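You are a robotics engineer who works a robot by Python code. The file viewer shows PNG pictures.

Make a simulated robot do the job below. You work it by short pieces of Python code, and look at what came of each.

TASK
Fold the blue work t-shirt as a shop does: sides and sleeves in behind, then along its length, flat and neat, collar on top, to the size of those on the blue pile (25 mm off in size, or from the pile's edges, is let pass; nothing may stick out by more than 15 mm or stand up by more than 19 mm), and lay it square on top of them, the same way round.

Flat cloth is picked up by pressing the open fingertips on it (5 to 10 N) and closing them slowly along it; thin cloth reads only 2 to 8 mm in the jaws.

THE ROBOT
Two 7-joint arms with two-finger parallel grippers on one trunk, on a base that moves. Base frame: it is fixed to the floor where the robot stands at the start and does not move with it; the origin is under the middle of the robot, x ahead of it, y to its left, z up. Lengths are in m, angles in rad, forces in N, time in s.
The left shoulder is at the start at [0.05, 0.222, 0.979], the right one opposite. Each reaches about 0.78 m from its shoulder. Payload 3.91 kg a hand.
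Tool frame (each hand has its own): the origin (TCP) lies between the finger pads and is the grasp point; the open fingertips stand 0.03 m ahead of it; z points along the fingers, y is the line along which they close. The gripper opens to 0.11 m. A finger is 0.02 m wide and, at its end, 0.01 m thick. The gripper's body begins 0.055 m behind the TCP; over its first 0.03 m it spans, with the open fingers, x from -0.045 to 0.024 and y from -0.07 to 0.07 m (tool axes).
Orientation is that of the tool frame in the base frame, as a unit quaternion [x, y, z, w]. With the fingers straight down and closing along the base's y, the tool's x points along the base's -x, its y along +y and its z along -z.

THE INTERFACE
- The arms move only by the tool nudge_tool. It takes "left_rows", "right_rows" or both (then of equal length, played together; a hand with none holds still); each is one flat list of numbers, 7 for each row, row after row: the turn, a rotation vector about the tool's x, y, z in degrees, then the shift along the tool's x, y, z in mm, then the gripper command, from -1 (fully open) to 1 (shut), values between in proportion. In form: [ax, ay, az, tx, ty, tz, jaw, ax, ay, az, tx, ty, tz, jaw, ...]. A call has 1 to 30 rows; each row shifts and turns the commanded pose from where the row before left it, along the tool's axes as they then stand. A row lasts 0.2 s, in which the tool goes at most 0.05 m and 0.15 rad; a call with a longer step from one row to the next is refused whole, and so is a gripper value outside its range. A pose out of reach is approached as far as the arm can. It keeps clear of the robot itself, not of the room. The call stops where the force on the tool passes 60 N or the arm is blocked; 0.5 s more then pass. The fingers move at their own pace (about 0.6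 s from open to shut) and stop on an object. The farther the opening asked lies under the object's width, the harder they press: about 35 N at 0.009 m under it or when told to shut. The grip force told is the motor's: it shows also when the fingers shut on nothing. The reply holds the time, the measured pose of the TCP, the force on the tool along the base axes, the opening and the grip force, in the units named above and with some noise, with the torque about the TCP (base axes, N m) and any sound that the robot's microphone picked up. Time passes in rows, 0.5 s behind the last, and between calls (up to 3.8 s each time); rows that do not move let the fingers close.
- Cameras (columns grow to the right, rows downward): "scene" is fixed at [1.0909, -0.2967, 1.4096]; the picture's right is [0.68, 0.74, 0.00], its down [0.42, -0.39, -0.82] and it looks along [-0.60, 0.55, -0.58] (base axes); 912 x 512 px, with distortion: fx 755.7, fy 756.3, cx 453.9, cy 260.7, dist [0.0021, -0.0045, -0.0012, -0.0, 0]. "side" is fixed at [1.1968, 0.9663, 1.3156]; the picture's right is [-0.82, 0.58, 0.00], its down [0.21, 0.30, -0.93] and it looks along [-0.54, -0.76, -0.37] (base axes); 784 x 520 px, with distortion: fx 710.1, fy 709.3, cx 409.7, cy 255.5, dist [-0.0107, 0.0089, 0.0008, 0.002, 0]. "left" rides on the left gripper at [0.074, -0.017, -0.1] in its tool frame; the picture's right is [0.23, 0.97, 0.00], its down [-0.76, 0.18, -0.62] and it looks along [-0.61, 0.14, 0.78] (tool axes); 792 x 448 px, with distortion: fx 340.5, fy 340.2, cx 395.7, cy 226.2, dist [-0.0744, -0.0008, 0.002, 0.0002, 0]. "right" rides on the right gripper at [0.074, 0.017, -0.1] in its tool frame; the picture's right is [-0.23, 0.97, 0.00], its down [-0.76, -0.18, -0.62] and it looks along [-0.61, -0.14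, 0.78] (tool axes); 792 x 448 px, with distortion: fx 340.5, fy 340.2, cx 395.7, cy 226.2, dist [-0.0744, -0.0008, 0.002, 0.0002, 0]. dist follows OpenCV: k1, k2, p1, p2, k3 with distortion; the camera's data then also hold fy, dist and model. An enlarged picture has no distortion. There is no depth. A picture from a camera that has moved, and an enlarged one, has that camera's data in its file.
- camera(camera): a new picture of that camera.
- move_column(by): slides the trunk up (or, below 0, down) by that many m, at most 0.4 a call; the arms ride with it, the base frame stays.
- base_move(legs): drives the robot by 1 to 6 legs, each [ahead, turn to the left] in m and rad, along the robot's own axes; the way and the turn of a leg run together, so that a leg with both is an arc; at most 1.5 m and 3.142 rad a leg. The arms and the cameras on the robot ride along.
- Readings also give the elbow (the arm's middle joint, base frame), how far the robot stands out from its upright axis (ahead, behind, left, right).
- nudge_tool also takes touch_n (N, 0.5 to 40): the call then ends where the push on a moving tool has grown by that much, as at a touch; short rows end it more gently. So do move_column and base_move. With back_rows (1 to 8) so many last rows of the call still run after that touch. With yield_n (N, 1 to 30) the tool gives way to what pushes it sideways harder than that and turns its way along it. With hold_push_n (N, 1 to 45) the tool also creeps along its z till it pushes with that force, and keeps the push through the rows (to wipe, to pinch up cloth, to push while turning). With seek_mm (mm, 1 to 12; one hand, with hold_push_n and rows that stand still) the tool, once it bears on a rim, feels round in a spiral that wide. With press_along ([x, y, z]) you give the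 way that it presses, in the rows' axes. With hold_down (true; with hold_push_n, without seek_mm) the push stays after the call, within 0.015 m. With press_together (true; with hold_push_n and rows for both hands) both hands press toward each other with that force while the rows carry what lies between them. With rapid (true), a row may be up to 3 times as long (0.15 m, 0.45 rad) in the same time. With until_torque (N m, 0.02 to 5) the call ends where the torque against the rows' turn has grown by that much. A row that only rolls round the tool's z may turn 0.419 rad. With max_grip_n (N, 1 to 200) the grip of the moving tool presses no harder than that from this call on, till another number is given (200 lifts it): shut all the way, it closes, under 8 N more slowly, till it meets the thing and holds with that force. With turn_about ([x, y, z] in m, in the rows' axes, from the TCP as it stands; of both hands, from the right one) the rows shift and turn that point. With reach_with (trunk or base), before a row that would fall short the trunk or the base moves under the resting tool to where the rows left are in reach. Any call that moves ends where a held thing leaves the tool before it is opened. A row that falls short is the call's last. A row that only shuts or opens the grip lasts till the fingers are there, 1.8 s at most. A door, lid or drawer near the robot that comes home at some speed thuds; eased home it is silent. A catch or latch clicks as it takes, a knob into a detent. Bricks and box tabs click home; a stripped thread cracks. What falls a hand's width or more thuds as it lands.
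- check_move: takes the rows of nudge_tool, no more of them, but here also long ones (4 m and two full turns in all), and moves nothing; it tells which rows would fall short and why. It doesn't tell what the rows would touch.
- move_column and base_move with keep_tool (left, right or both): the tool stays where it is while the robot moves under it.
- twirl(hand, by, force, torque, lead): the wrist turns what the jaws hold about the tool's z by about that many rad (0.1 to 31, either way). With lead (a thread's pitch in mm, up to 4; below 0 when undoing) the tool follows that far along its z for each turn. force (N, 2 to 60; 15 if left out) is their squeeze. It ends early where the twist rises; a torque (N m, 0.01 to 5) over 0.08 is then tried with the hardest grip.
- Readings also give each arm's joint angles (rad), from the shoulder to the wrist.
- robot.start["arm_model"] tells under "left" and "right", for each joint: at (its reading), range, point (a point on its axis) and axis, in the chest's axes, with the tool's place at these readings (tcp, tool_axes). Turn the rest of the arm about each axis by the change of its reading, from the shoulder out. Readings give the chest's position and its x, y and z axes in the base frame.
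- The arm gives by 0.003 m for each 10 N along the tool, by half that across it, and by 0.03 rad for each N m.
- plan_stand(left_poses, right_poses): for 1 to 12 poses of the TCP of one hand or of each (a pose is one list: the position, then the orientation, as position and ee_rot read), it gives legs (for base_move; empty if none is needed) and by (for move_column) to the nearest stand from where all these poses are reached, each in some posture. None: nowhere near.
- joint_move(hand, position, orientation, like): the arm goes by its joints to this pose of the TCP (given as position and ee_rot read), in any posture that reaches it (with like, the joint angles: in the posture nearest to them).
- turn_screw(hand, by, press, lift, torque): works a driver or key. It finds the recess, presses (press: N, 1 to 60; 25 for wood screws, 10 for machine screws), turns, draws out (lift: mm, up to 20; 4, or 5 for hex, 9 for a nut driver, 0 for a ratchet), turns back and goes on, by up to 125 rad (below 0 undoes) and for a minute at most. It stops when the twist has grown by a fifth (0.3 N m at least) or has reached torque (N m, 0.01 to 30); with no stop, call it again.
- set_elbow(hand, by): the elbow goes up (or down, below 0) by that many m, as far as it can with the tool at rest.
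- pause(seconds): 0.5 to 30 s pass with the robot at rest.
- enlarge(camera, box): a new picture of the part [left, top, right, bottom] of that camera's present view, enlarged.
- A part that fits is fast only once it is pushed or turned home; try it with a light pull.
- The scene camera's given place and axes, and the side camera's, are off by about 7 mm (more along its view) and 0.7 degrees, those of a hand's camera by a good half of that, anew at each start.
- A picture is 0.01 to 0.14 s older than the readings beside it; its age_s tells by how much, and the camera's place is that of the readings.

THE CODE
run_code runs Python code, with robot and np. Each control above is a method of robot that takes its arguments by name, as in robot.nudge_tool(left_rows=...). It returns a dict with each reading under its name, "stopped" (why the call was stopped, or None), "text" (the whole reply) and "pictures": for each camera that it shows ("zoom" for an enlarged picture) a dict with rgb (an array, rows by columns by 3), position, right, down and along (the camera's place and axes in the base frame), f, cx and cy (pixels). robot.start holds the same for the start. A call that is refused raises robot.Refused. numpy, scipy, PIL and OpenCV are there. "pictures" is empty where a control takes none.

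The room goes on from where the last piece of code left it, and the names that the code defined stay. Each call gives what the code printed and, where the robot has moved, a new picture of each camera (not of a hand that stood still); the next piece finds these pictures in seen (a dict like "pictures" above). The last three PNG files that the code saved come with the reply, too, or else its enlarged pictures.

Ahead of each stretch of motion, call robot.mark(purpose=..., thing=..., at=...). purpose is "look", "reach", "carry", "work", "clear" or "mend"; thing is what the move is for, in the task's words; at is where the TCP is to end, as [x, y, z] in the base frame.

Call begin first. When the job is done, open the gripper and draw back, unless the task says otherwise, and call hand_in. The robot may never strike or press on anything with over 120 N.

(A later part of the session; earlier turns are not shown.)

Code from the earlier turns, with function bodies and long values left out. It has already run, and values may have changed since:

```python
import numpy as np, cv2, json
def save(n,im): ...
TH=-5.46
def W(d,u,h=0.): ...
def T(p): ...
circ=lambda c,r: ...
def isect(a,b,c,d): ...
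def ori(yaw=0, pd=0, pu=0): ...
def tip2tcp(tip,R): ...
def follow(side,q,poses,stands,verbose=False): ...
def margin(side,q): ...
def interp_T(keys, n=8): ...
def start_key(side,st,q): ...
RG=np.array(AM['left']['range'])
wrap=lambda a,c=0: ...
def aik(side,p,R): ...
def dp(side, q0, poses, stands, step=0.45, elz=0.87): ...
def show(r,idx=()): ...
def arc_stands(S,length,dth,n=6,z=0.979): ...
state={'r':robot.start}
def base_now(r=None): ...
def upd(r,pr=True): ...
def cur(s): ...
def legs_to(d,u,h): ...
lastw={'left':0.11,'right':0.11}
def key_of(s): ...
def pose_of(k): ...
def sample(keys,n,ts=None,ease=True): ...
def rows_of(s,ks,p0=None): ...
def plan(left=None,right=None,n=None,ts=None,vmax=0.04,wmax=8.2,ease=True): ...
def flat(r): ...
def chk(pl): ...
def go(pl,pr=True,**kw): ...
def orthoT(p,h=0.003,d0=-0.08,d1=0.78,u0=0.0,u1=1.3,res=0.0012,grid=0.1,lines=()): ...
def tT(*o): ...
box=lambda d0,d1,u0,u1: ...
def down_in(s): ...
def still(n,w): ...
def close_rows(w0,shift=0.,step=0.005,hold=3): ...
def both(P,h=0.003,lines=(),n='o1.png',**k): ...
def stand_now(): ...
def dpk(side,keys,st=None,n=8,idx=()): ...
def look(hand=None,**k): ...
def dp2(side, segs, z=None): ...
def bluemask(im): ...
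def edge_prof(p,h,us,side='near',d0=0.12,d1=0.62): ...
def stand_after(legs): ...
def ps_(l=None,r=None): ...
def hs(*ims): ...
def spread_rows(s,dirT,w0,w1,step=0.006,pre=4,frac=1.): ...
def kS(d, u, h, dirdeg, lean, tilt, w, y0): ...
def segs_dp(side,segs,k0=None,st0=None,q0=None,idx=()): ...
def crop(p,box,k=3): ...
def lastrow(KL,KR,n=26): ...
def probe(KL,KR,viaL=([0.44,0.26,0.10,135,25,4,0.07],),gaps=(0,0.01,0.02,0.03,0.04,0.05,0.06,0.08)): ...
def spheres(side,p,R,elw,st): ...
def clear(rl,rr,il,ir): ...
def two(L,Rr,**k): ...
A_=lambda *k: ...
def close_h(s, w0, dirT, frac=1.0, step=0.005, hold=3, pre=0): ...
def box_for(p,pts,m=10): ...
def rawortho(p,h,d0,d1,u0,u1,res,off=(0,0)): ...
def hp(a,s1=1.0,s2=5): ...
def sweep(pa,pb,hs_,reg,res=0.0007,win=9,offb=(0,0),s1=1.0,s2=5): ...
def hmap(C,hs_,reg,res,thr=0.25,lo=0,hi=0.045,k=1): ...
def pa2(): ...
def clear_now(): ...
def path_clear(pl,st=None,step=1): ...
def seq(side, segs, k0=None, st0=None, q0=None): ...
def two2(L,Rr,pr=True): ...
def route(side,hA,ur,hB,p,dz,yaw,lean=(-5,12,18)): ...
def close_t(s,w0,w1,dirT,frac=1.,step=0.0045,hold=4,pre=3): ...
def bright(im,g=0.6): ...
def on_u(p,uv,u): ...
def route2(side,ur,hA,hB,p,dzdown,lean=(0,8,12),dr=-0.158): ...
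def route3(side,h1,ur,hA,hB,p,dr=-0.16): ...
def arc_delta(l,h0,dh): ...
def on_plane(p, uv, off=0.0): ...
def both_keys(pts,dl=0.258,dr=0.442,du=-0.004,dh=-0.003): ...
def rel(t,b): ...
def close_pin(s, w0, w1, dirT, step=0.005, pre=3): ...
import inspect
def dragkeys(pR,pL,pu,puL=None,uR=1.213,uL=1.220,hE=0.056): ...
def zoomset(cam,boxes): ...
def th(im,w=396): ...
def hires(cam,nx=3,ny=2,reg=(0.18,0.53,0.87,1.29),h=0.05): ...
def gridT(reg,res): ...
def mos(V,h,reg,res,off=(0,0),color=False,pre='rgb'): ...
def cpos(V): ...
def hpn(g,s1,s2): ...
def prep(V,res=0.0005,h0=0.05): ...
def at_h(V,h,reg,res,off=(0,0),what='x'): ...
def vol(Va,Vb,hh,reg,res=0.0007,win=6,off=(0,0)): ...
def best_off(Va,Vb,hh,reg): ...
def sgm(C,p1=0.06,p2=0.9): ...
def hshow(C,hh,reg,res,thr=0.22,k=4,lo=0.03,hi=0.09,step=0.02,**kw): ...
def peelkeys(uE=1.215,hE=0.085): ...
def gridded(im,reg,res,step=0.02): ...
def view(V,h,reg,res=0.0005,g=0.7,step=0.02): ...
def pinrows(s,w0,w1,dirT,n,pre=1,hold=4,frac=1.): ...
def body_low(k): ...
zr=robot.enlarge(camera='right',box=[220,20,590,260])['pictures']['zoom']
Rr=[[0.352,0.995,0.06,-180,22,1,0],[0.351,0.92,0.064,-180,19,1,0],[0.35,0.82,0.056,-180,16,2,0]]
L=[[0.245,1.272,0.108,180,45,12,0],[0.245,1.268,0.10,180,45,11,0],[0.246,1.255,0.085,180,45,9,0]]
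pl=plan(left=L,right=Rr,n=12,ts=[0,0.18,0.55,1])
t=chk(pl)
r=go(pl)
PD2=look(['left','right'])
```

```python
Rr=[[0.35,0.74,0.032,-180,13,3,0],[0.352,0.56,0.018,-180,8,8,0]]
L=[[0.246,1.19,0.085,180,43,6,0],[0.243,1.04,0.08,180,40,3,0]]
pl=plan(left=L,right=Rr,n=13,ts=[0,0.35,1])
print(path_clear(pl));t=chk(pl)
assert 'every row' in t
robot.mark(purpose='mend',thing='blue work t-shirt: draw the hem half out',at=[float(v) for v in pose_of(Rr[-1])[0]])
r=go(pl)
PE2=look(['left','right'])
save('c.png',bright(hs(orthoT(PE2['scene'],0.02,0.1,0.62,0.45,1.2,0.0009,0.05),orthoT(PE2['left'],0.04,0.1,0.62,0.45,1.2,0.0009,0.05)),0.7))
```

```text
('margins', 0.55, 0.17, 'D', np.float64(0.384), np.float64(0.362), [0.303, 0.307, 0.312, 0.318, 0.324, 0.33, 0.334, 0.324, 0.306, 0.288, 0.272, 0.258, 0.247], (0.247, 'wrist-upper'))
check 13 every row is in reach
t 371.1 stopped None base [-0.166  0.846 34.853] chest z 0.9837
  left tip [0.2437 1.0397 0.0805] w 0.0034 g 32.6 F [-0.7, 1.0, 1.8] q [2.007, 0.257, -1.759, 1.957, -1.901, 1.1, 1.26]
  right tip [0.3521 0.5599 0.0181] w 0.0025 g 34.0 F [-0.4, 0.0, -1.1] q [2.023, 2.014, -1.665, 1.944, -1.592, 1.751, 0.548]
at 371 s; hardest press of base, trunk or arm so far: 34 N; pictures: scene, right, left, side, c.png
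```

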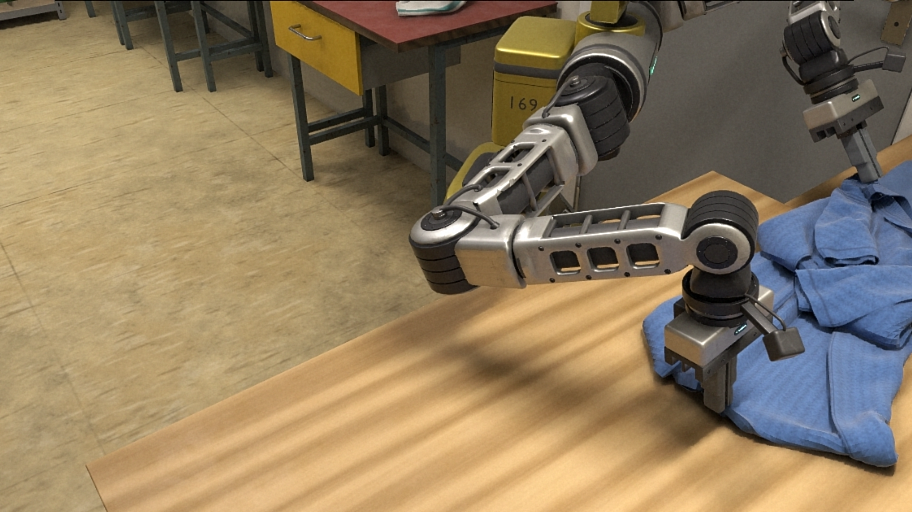

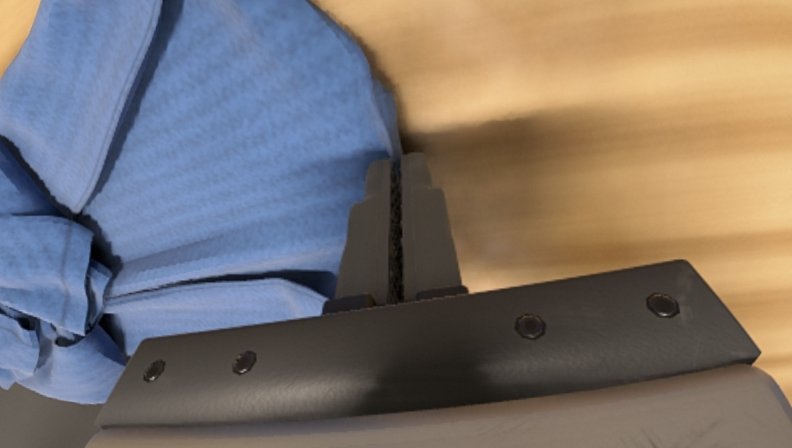

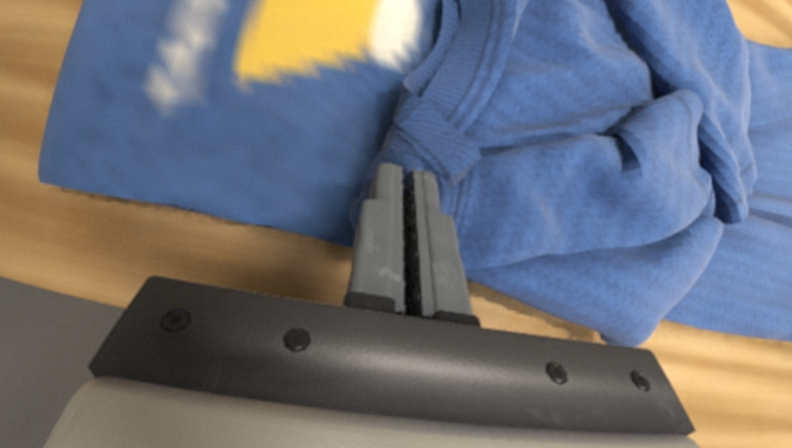

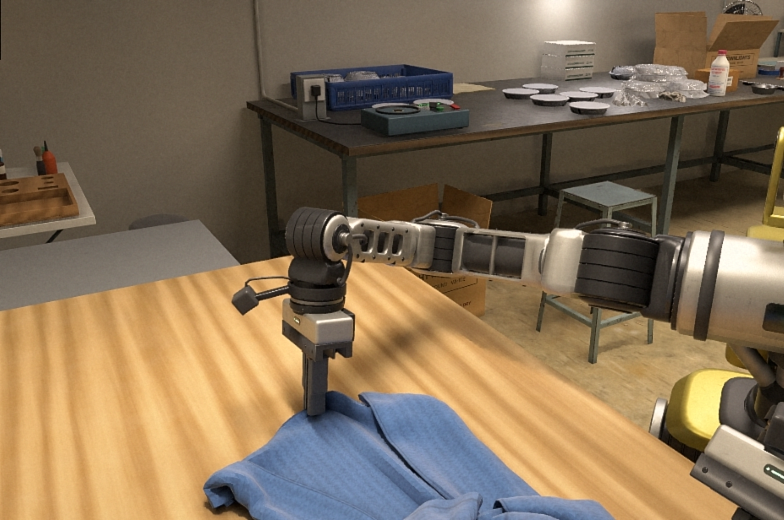

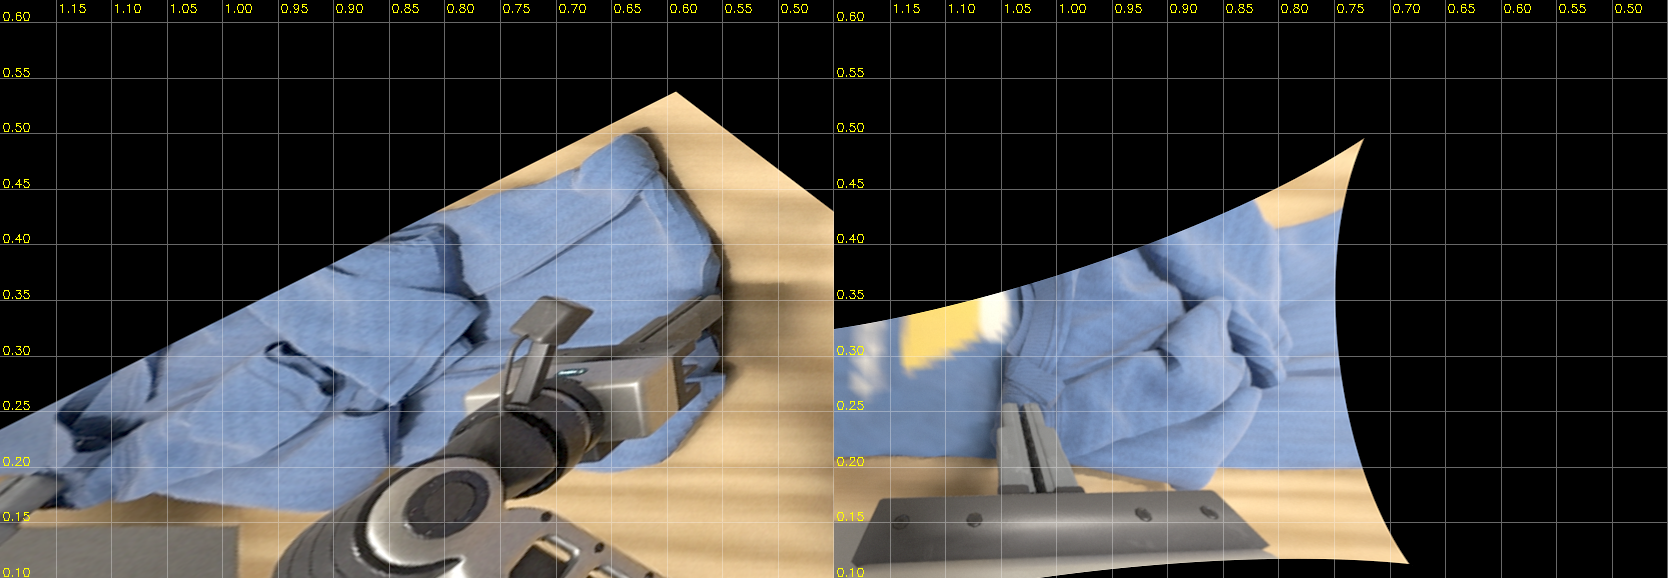

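```python
zs=robot.enlarge(camera='scene',box=[630,150,912,490])['pictures']['zoom']
zd=robot.enlarge(camera='side',box=[190,370,640,520])['pictures']['zoom']
zl=robot.enlarge(camera='left',box=[340,0,792,350])['pictures']['zoom']
zr=robot.enlarge(camera='right',box=[0,0,420,400])['pictures']['zoom']
save('a.png',bright(zs['rgb'],0.65));save('b.png',bright(zd['rgb'],0.75));save('c.png',np.vstack([bright(zl['rgb'],0.65),bright(zr['rgb'],0.75)]))
```

```text
at 371 s; hardest press of base, trunk or arm so far: 34 N; pictures: a.png, b.png, c.png
```

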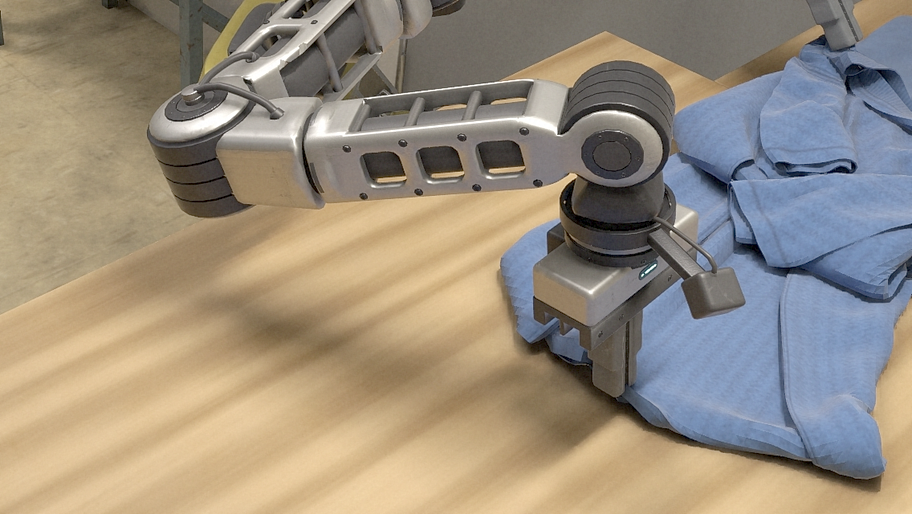

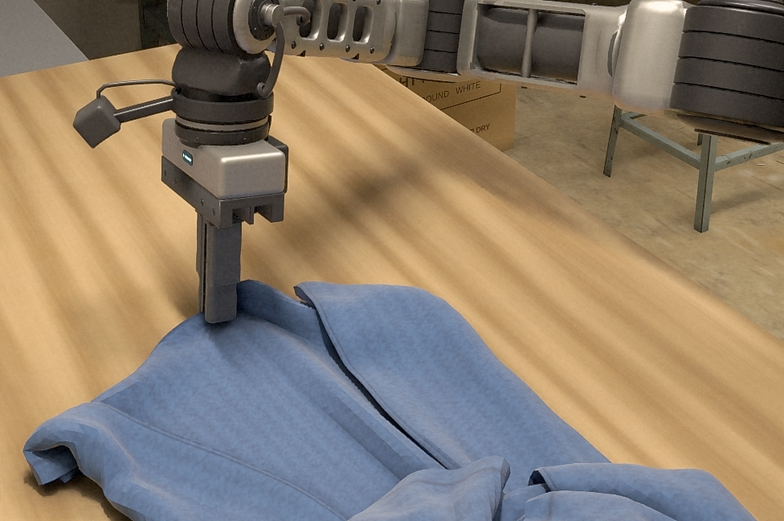

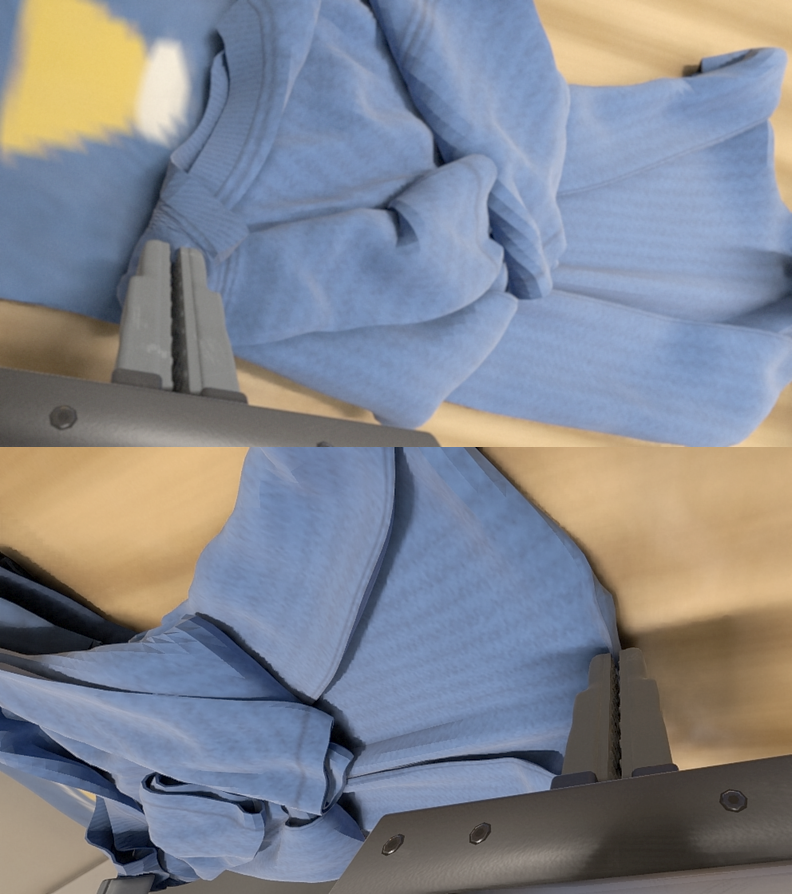

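```python
import re
nm=[k for k in globals() if re.fullmatch(r'P\d+_?|P[A-D]|Q\d',k) and isinstance(globals()[k],dict) and 'scene' in globals()[k]]
print(nm)
tiles=[]
for n_ in nm:
    p=globals()[n_]['scene'];t_=np.ascontiguousarray(cv2.resize(p['rgb'][0:512,232:912],(326,246),interpolation=cv2.INTER_AREA));cv2.putText(t_,n_,(5,15),0,0.5,(255,0,0),2);tiles.append(t_)
while len(tiles)%6: tiles.append(np.zeros_like(tiles[0]))
rows_=[np.hstack(tiles[i:i+6]) for i in range(0,len(tiles),6)]
save('a.png',np.vstack(rows_[:3]));save('b.png',np.vstack(rows_[3:6]))
```

```text
['P0', 'P1', 'P3', 'P4', 'P5', 'P6', 'P7_', 'P8', 'P9', 'P10', 'P11', 'P12', 'P13', 'P14', 'P15', 'P16', 'P17', 'P18', 'P19', 'P20', 'P21', 'P22', 'P23', 'P24', 'Q1', 'Q2', 'Q3', 'PA', 'PB', 'PC', 'PD']
at 371 s; hardest press of base, trunk or arm so far: 34 N; pictures: a.png, b.png
```

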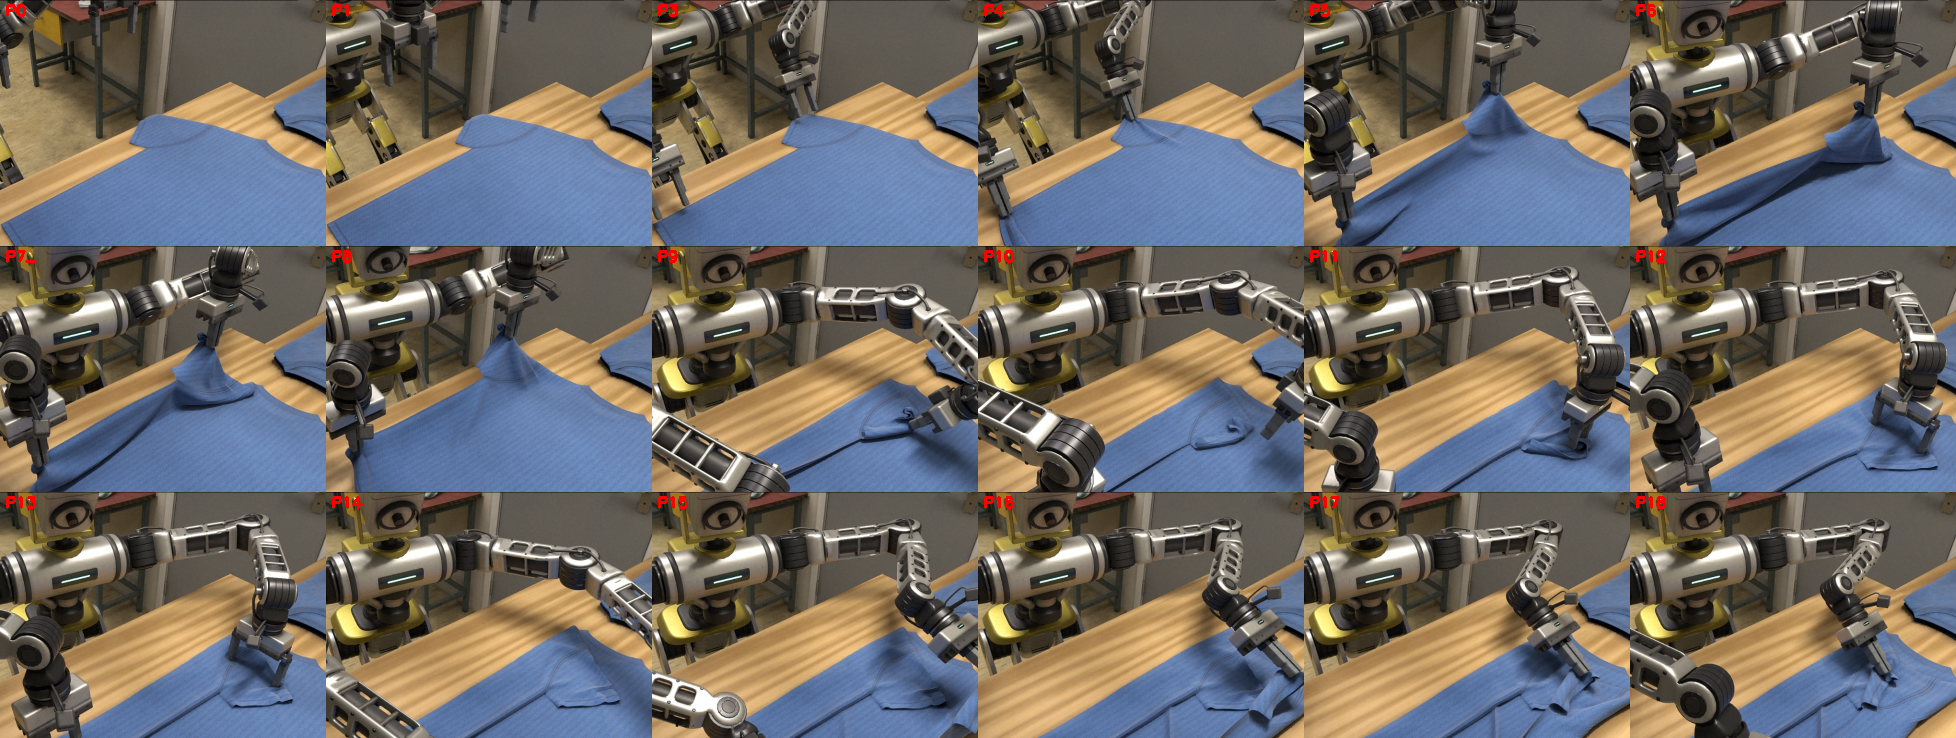

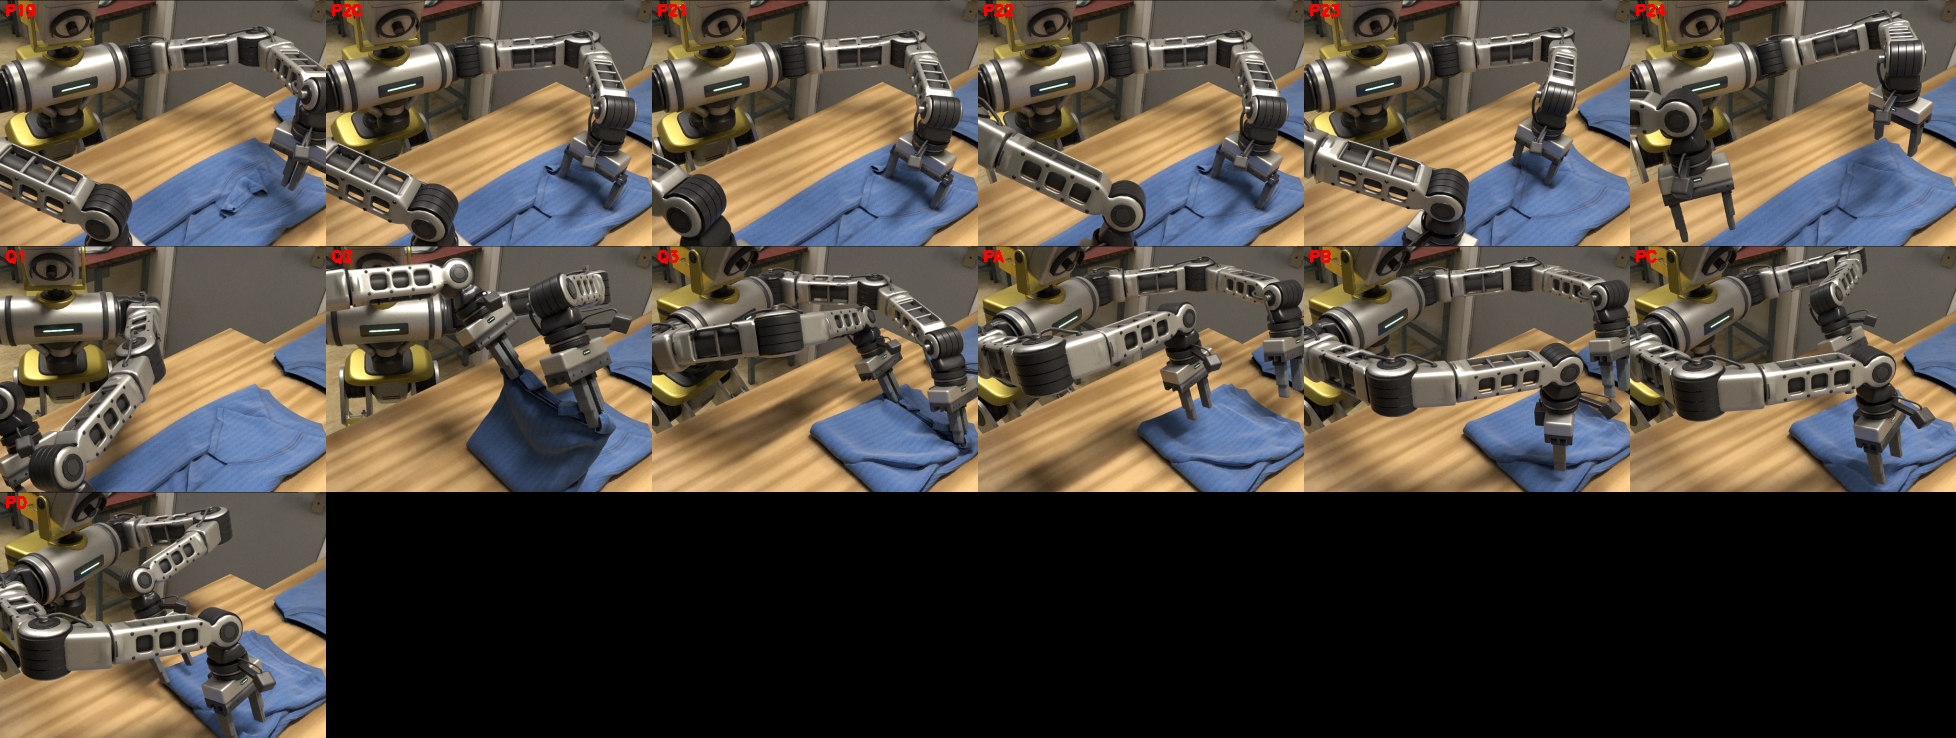

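```python
lastw['right']=0.003
Rr=[[0.352,0.556,0.021,-180,8,8,0.035],[0.35,0.56,0.06,-180,8,8,0.05],[0.33,0.62,0.11,-165,5,8,0.06],[0.31,0.66,0.125,-145,2,6,0.06]]
L=[[0.244,1.04,0.08,180,40,3,0],[0.243,1.07,0.08,180,40,3,0],[0.24,1.17,0.075,180,38,3,0],[0.236,1.275,0.07,180,34,6,0]]
pl=plan(left=L,right=Rr,n=15,ts=[0,0.15,0.35,0.68,1],ease=False)
print(path_clear(pl));t=chk(pl)
two2([('arm',L),('keep',(0,-30))],[('arm',Rr),('keep',(0,-30))])
assert 'every row' in t
robot.mark(purpose='mend',thing='blue work t-shirt: draw the near side straight',at=[float(v) for v in pose_of(L[-1])[0]])
r=go(pl)
print(T(np.array(r['left_elbow'])))
PF2=look(['left','right'])
zs=robot.enlarge(camera='scene',box=[630,150,912,490])['pictures']['zoom'];save('a.png',bright(zs['rgb'],0.65))
```

```text
('margins', 0.55, 0.44, 'D', np.float64(0.42), np.float64(0.369), [0.247, 0.247, 0.25, 0.26, 0.272, 0.286, 0.304, 0.325, 0.334, 0.334, 0.334, 0.334, 0.334, 0.334, 0.334], (0.247, 'wrist-upper'))
check 15 every row is in reach
   L 0.37 [0.42 0.69j6] [0.31 0.37j4]
   R 0.22 [0.35 0.46j6] [0.43 0.22j2]
   clr 0.334upper-upper 0.334upper-upper
t 374.9 stopped None base [-0.166  0.846 34.853] chest z 0.9841
  left tip [0.2358 1.2751 0.0695] w 0.0034 g 32.9 F [-0.9, -1.5, 0.7] q [1.95, 0.688, -1.862, 1.688, -1.625, 0.984, 0.452]
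  right tip [0.3099 0.6593 0.1263] w 0.0589 g 0.1 F [1.2, -0.7, -1.5] q [1.702, 1.689, -1.094, 2.016, -1.258, 2.007, 0.415]
[-0.16393163  1.3314427   0.267     ]
at 375 s; hardest press of base, trunk or arm so far: 34 N; pictures: scene, right, left, side, a.png
```

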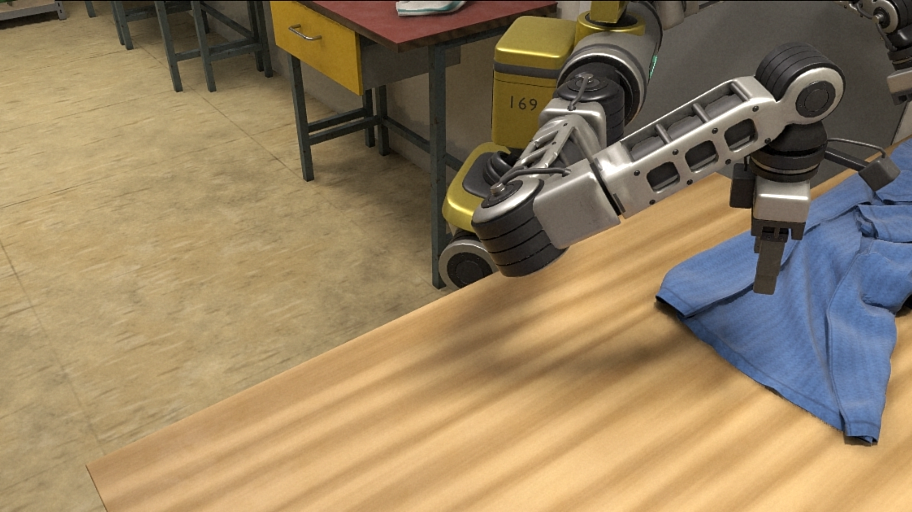

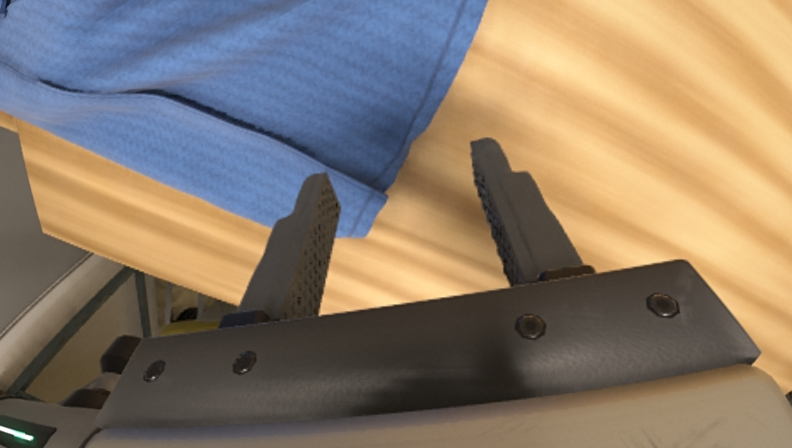

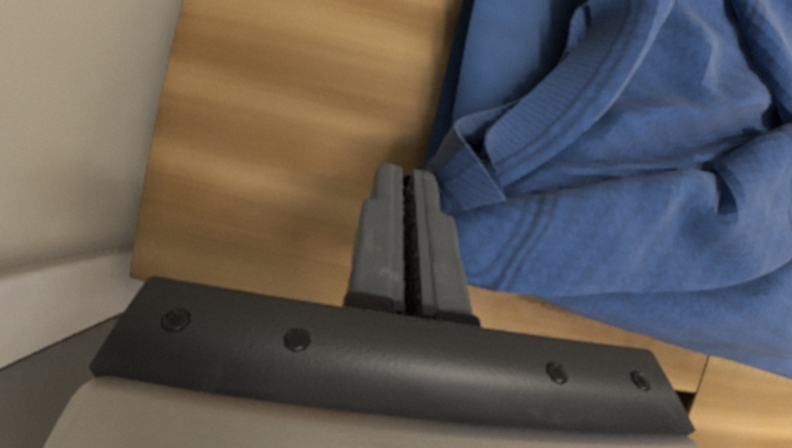

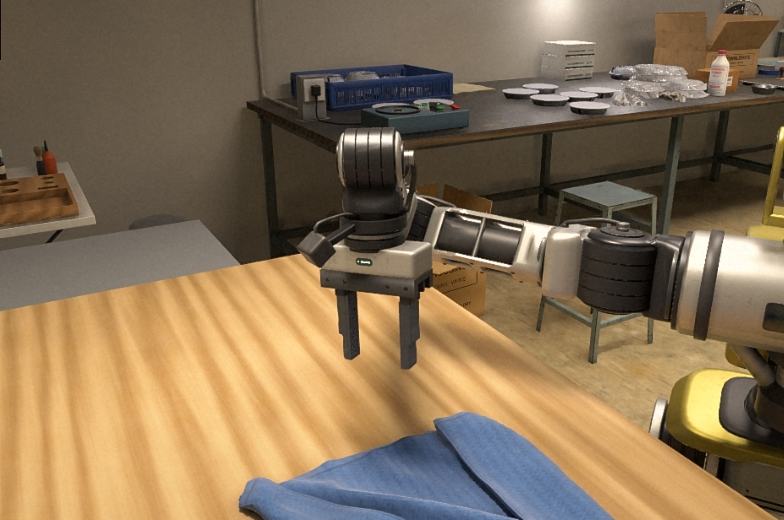

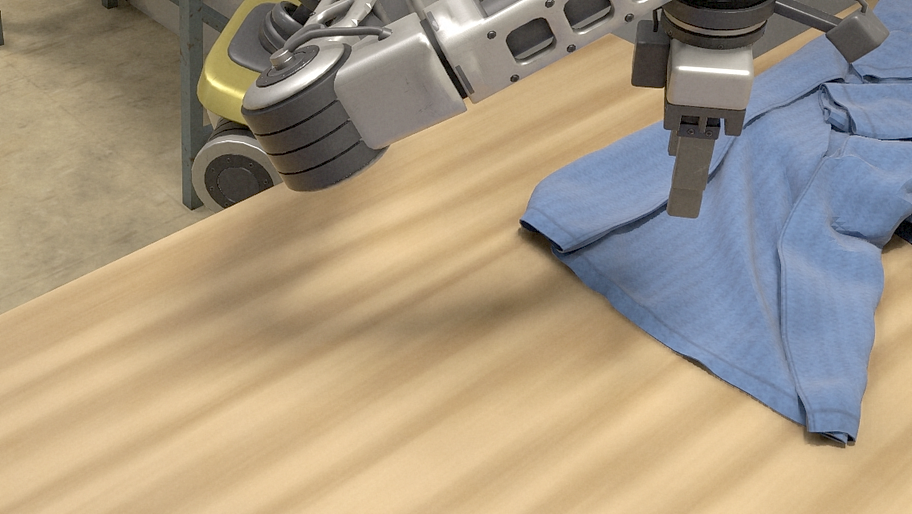

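```python
rg=(0.10,0.54,0.58,1.0)
ims=[gridded(bright(orthoT(p,0.008,rg[0],rg[1],rg[2],rg[3],0.0007,0),0.75),rg,0.0007,0.04) for p in(zs,PF2['right'],PF2['side'])]
save('c.png',hs(*ims))
print(tT((zs,(566,250)),(PF2['right'],(386,195))),tT((zs,(520,222)),(PF2['right'],(364,236))))
print(tT((PF2['side'],(435,421)),(PF2['right'],(386,195))))
```

```text
(array([0.2361, 0.65  , 0.0223]), [0.0034, 0.0034]) (array([0.1863, 0.6528, 0.0184]), [0.0032, 0.0032])
(array([0.2315, 0.6498, 0.0129]), [0.0027, 0.0027])
at 375 s; hardest press of base, trunk or arm so far: 34 N; pictures: c.png
```

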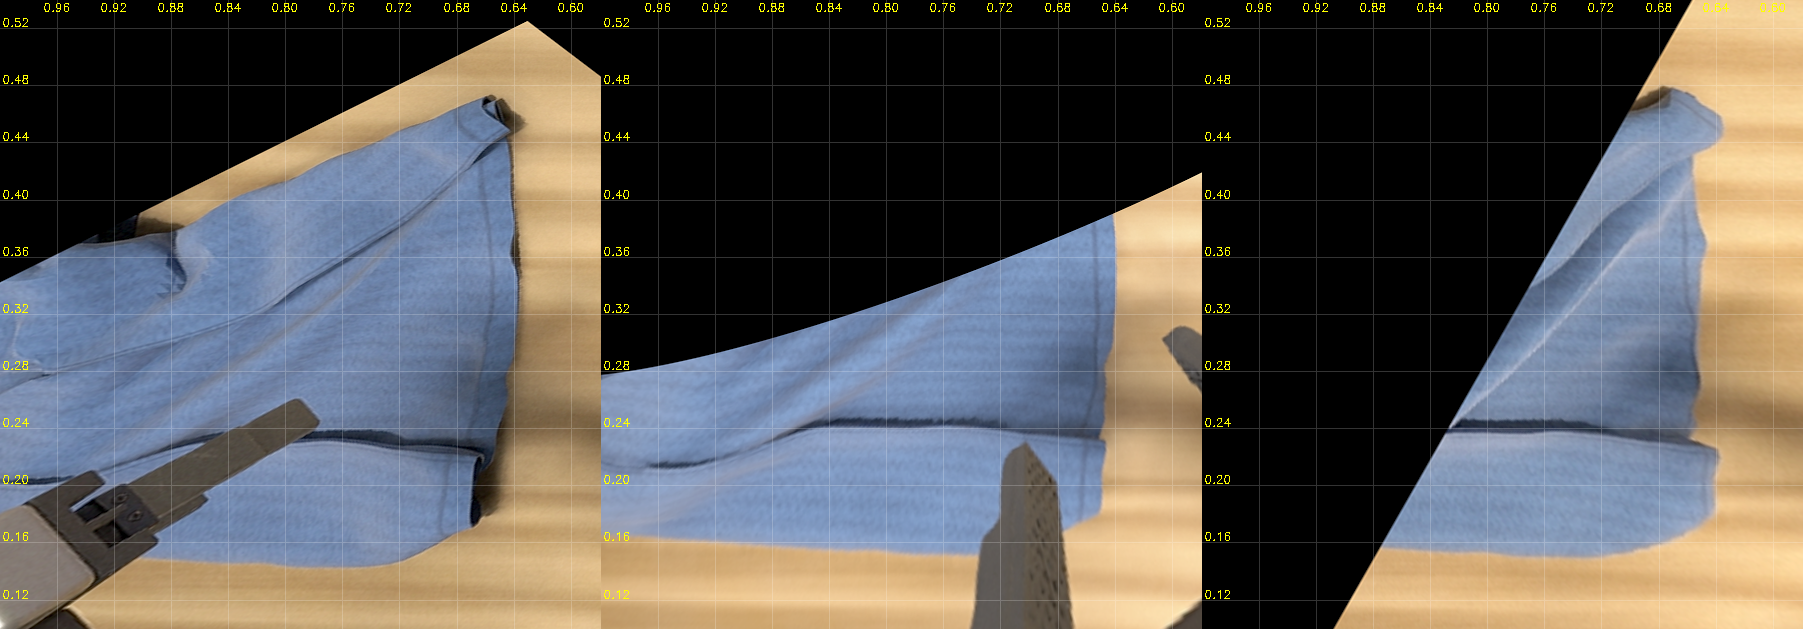

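```python
kP=[0.171,0.703,0.012,-90,3,8,0.052]
Lh=[[0.27,1.235,0.2,180,45,5,0],[0.33,1.17,0.40,180,72,3,0]];Rh=[[0.23,0.66,0.18,-90,25,0,0],[0.31,0.59,0.40,-90,68,-3,0]]
for cz in(0.18,0.22):
    print(cz)
    Ll=[[0.64,0.775,0.52,180,76,0,0],[0.45,0.775,0.26,180,45,0,0],[0.17,0.775,0.015,180,5,0,0]];Rl=[[0.64,0.195,0.52,-90,76,0,0],[0.45,0.195,0.26,-90,45,0,0],[0.17,0.195,0.015,-90,0,0,0]]
    kl=list(key_of('left'))
    a,b=two2([('keep',(0,-30)),('arm',[kl]),('arm',Lh),('col',cz),('goto',(-0.125,0.485,0)),('arm',Ll[:1]),('arm',Ll[1:])],[('keep',(0,-30)),('arm',[kP]),('arm',Rh),('col',cz),('goto',(-0.125,0.485,0)),('arm',Rl[:1]),('arm',Rl[1:])])
    if a['ok'] and b['ok']: print(a['ks'][4].round(3),b['ks'][4].round(3))
print(T([0,0,0]),TH,[ (k,v) for k,v in state['r'].items() if 'stand' in k or 'out' in k])
```

```text
0.18
   L 0.19 [0.32 0.37j4] [0.32 0.37j4] [0.39 0.60j6] [0.39 0.60j6] [0.39 0.60j6] [0.55 0.43j5] [0.27 0.19j4]
   R fail jump 0.354 seg 0
0.22
   L 0.26 [0.32 0.37j4] [0.32 0.37j4] [0.39 0.60j6] [0.39 0.60j6] [0.39 0.60j6] [0.53 0.37j5] [0.29 0.27j4]
   R fail jump 0.354 seg 0
[-0.48446749  0.18674983 -0.801     ] -5.46 [("left joints allow a turn about the tool's z of", [3.316, -2.443]), ("right joints allow a turn about the tool's z of", [2.618, -3.316]), ('stands out', [0.59, 0.29, 0.47, 0.58])]
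at 375 s; hardest press of base, trunk or arm so far: 34 N; pictures: none, as the robot has not moved
```

```python
robot.mark(purpose='mend',thing='blue work t-shirt: face the table to take the near fold at the hem',at=[float(v) for v in cur('right')[0]])
r=robot.base_move(legs=[[0,np.radians(-30)]],keep_tool='both');upd(r);print(r['text'][:300])
print(key_of('left').round(3),key_of('right').round(3))
cz=0.22
kl=list(key_of('left'))
a,b=two2([('arm',[kl]),('arm',Lh),('col',cz),('goto',(-0.125,0.485,0)),('arm',Ll[:1]),('arm',Ll[1:])],[('arm',[kP]),('arm',Rh),('col',cz),('goto',(-0.125,0.485,0)),('arm',Rl[:1]),('arm',Rl[1:])])
PG2=look(['left','right'])
rg=(0.10,0.40,0.60,0.90)
save('c.png',hs(*[gridded(bright(orthoT(p,0.008,rg[0],rg[1],rg[2],rg[3],0.0005,0),0.75),rg,0.0005,0.02) for p in(PG2['scene'],PG2['right'])]))
```

```text
t 379.9 stopped None base [-0.167  0.849  4.83 ] chest z 0.9838
  left tip [0.2365 1.2745 0.0696] w 0.0034 g 32.8 F [-1.5, -1.6, 2.4] q [2.103, 1.581, -1.848, 2.149, -1.801, 1.307, 0.504]
  right tip [0.3099 0.6596 0.1259] w 0.0589 g 0.1 F [-1.5, -1.0, 0.2] q [1.691, 0.833, -1.197, 1.628, -1.407, 1.916, 0.333]
time_s: 379.9
left_position: [0.8042, 1.0131, 0.8953]
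left_ee_rot: [0.954, -0.048, 0.295, -0.034]
left_contact_force: [-1.5, -1.6, 2.4]
left_moment: [-0.04, 0.04, -0.02]
left_gripper_width: 0.0034
left_grasp_force: 32.8
left_joint angles: [2.103, 1.581, -1.848, 2.149, -1.801, 1.307, 0.504]
left_elbo
[  0.236   1.274   0.07  179.699  34.099   5.495   0.   ] [   0.31     0.66     0.126 -145.298    1.732    6.615    0.06 ]
   L fail jump 0.315 seg 0
   R 0.17 [0.26 0.17j4] [0.36 0.39j6] [0.36 0.39j6] [0.36 0.39j6] [0.53 0.38j5] [0.30 0.33j4]
at 380 s; hardest press of base, trunk or arm so far: 34 N; pictures: scene, side, c.png
```

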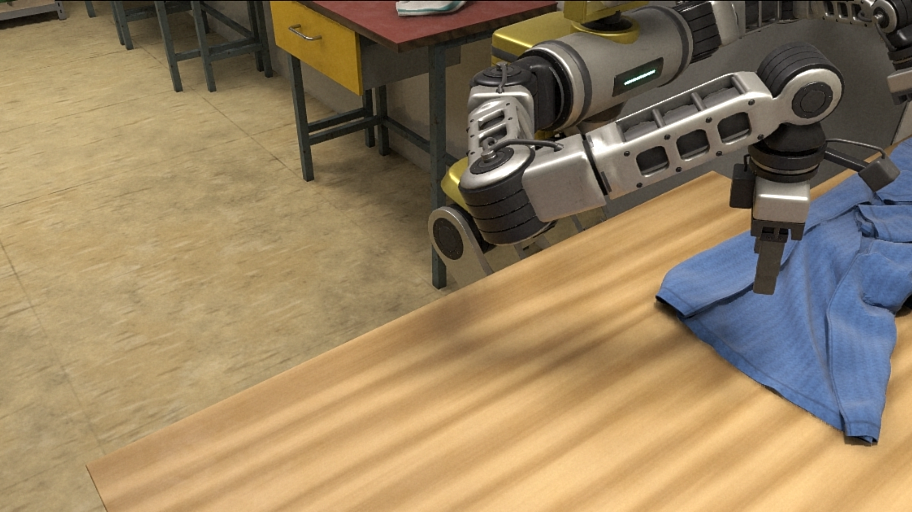

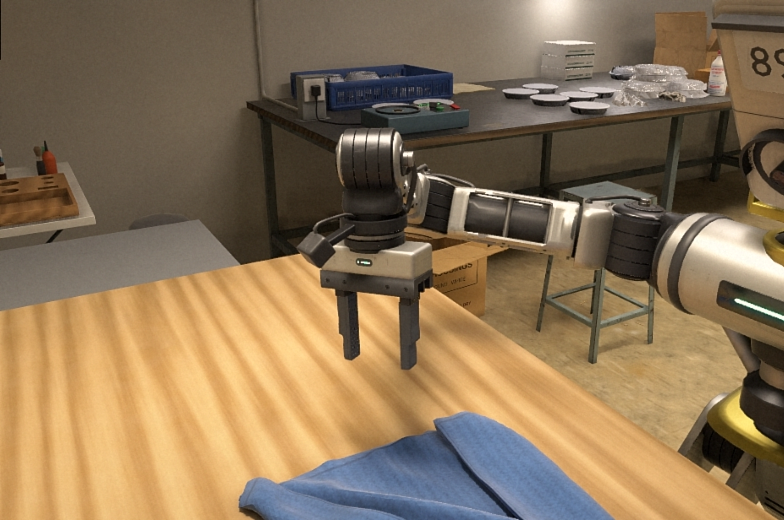

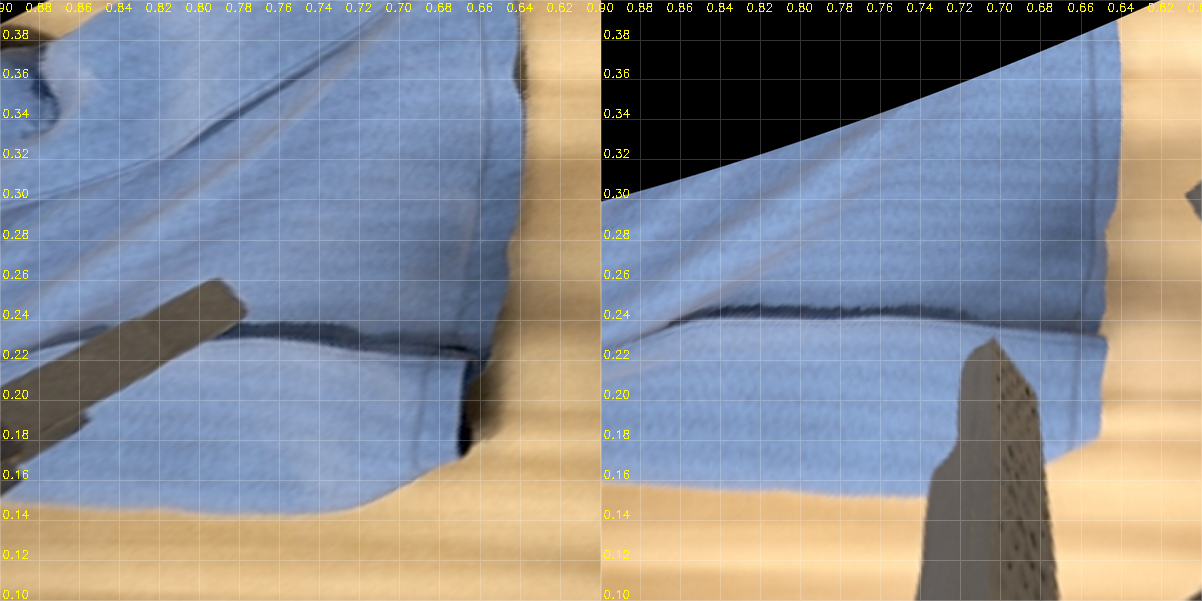

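```python
src=inspect.getsource(dp).replace("cand=np.where(dist<step,","cand=np.where(dist<(max(step,dist.min()+0.1) if i==0 else step),")
exec(src)
kP=[0.167,0.708,0.008,-90,2.5,8,0.054]
pl=plan(right=[[0.20,0.70,0.065,-103,2,8,0.056],kP],ts=[0,0.62,1])
t=chk(pl);print(path_clear(pl))
assert 'every row' in t
robot.mark(purpose='mend',thing='blue work t-shirt: pinch the near fold at the hem',at=[float(v) for v in pose_of(kP)[0]])
r=go(pl)
r=robot.nudge_tool(right_rows=still(3,0.054),hold_push_n=6,press_along=down_in('right'));upd(r)
print(key_of('right').round(4))
zs=robot.enlarge(camera='scene',box=[630,220,770,340])['pictures']['zoom'];save('a.png',bright(zs['rgb'],0.75))
```

```text
check 11 every row is in reach
('margins', 0.37, 0.16, 'D', np.float64(0.315), np.float64(0.419), [0.334, 0.334, 0.334, 0.334, 0.334, 0.334, 0.334, 0.334, 0.334, 0.334, 0.334], (0.334, 'upper-upper'))
t 382.6 stopped None base [-0.166  0.849  4.83 ] chest z 0.9826
  left tip [0.2365 1.2742 0.0696] w 0.0034 g 32.8 F [-1.6, -0.7, 0.9] q [2.105, 1.58, -1.847, 2.149, -1.798, 1.311, 0.506]
  right tip [0.1666 0.7074 0.0081] w 0.0558 g 0.0 F [0.8, 0.1, 0.8] q [1.536, 1.035, -1.344, 2.358, -1.471, 1.58, -0.159]
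t 383.4 stopped None base [-0.167  0.849  4.83 ] chest z 0.9826
  left tip [0.2364 1.2742 0.0697] w 0.0034 g 32.4 F [-1.6, -0.7, 0.8] q [2.105, 1.58, -1.847, 2.149, -1.799, 1.311, 0.506]
  right tip [0.1671 0.7073 0.006 ] w 0.0558 g 0.3 F [0.2, 0.1, 3.7] q [1.529, 1.037, -1.347, 2.36, -1.48, 1.574, -0.161]
[  0.1671   0.7073   0.006  -90.07     2.9608   7.8568   0.054 ]
at 383 s; hardest press of base, trunk or arm so far: 34 N; pictures: scene, right, side, a.png
```

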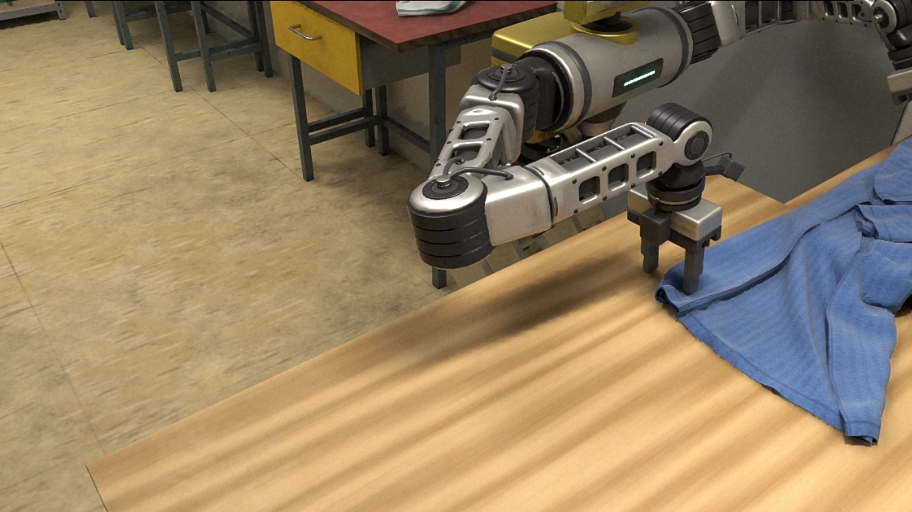

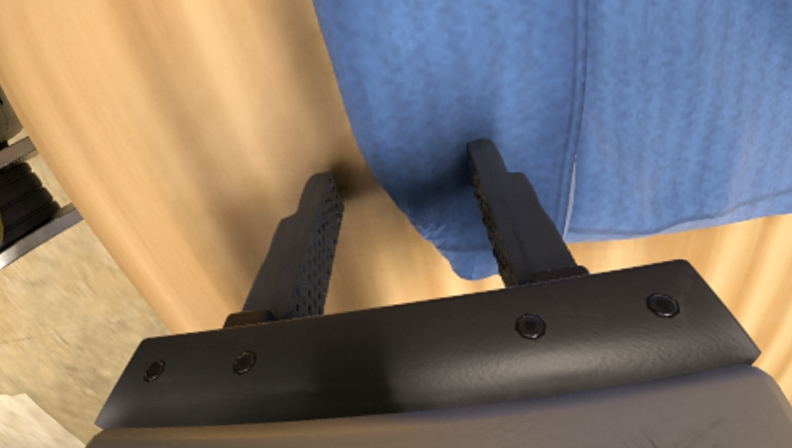

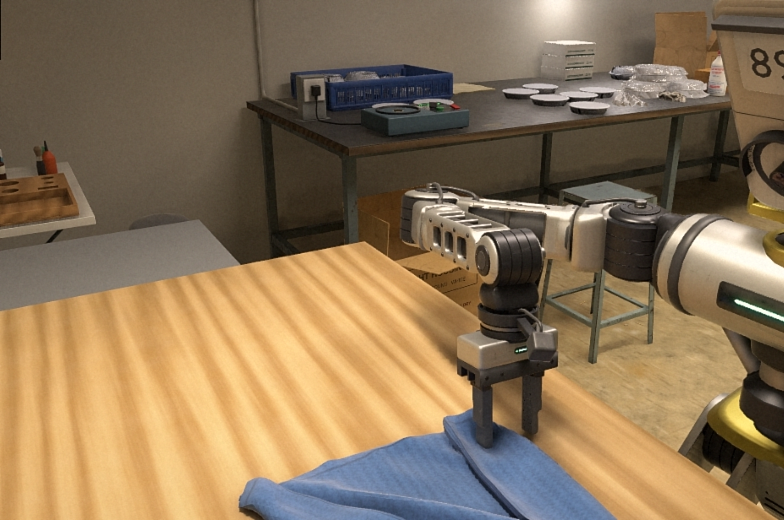

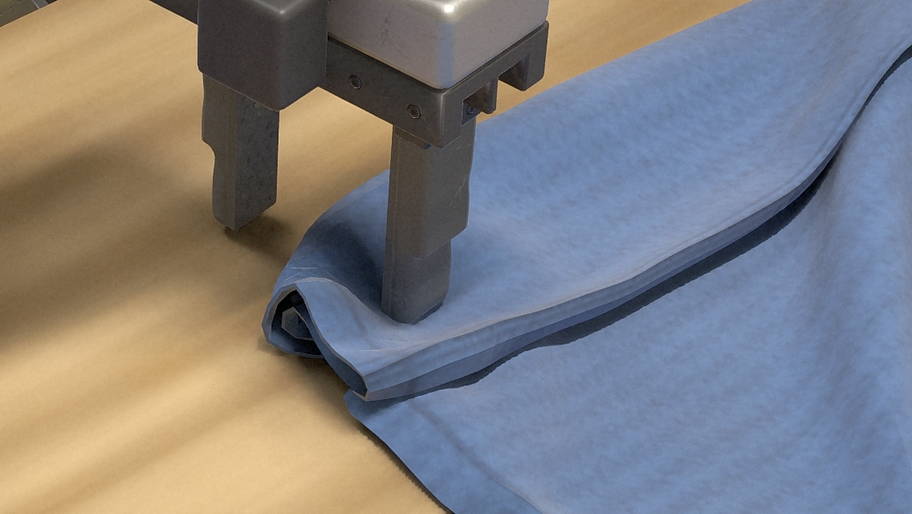

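```python
r=robot.nudge_tool(right_rows=pinrows('right',0.054,0.008,(1,0),7,pre=1,hold=3,frac=0.9),hold_push_n=5,press_along=down_in('right'));lastw['right']=0.;upd(r)
print(key_of('right').round(4))
zs=robot.enlarge(camera='scene',box=[630,220,770,340])['pictures']['zoom'];save('a.png',bright(zs['rgb'],0.75))
Lh=[[0.245,1.27,0.11,180,35,5,0],[0.28,1.235,0.23,180,48,5,0],[0.34,1.17,0.38,180,72,3,0]];Rh=[[0.20,0.703,0.07,-90,6,7,0],[0.25,0.664,0.22,-90,30,2,0],[0.30,0.596,0.38,-90,68,-3,0]]
print([round(float(np.linalg.norm(np.array(a[:3])-np.array(b[:3]))),3) for a,b in zip([key_of('left')]+Lh,[key_of('right')]+Rh)])
pl=plan(left=Lh,right=Rh,ts=[0,0.2,0.55,1]);t=chk(pl);print(path_clear(pl))
```

```text
t 386.0 stopped None base [-0.166  0.849  4.83 ] chest z 0.9826
  left tip [0.2362 1.2744 0.0697] w 0.0034 g 32.9 F [-1.4, -0.6, 1.1] q [2.105, 1.58, -1.847, 2.149, -1.798, 1.311, 0.506]
  right tip [0.1867 0.7087 0.0064] w 0.0053 g 22.3 F [-3.2, 1.5, 6.6] q [1.522, 1.011, -1.347, 2.276, -1.482, 1.58, -0.22]
[  0.1867   0.7087   0.0064 -89.9076   2.3707   8.0771   0.    ]
[0.571, 0.57, 0.572, 0.575]
check 15 every row is in reach
('margins', 0.43, 0.3, 'D', np.float64(0.386), np.float64(0.344), [0.334, 0.334, 0.334, 0.334, 0.334, 0.334, 0.334, 0.334, 0.334, 0.334, 0.334, 0.334, 0.334, 0.334, 0.334], (0.334, 'upper-upper'))
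at 386 s; hardest press of base, trunk or arm so far: 34 N; pictures: scene, right, side, a.png
```

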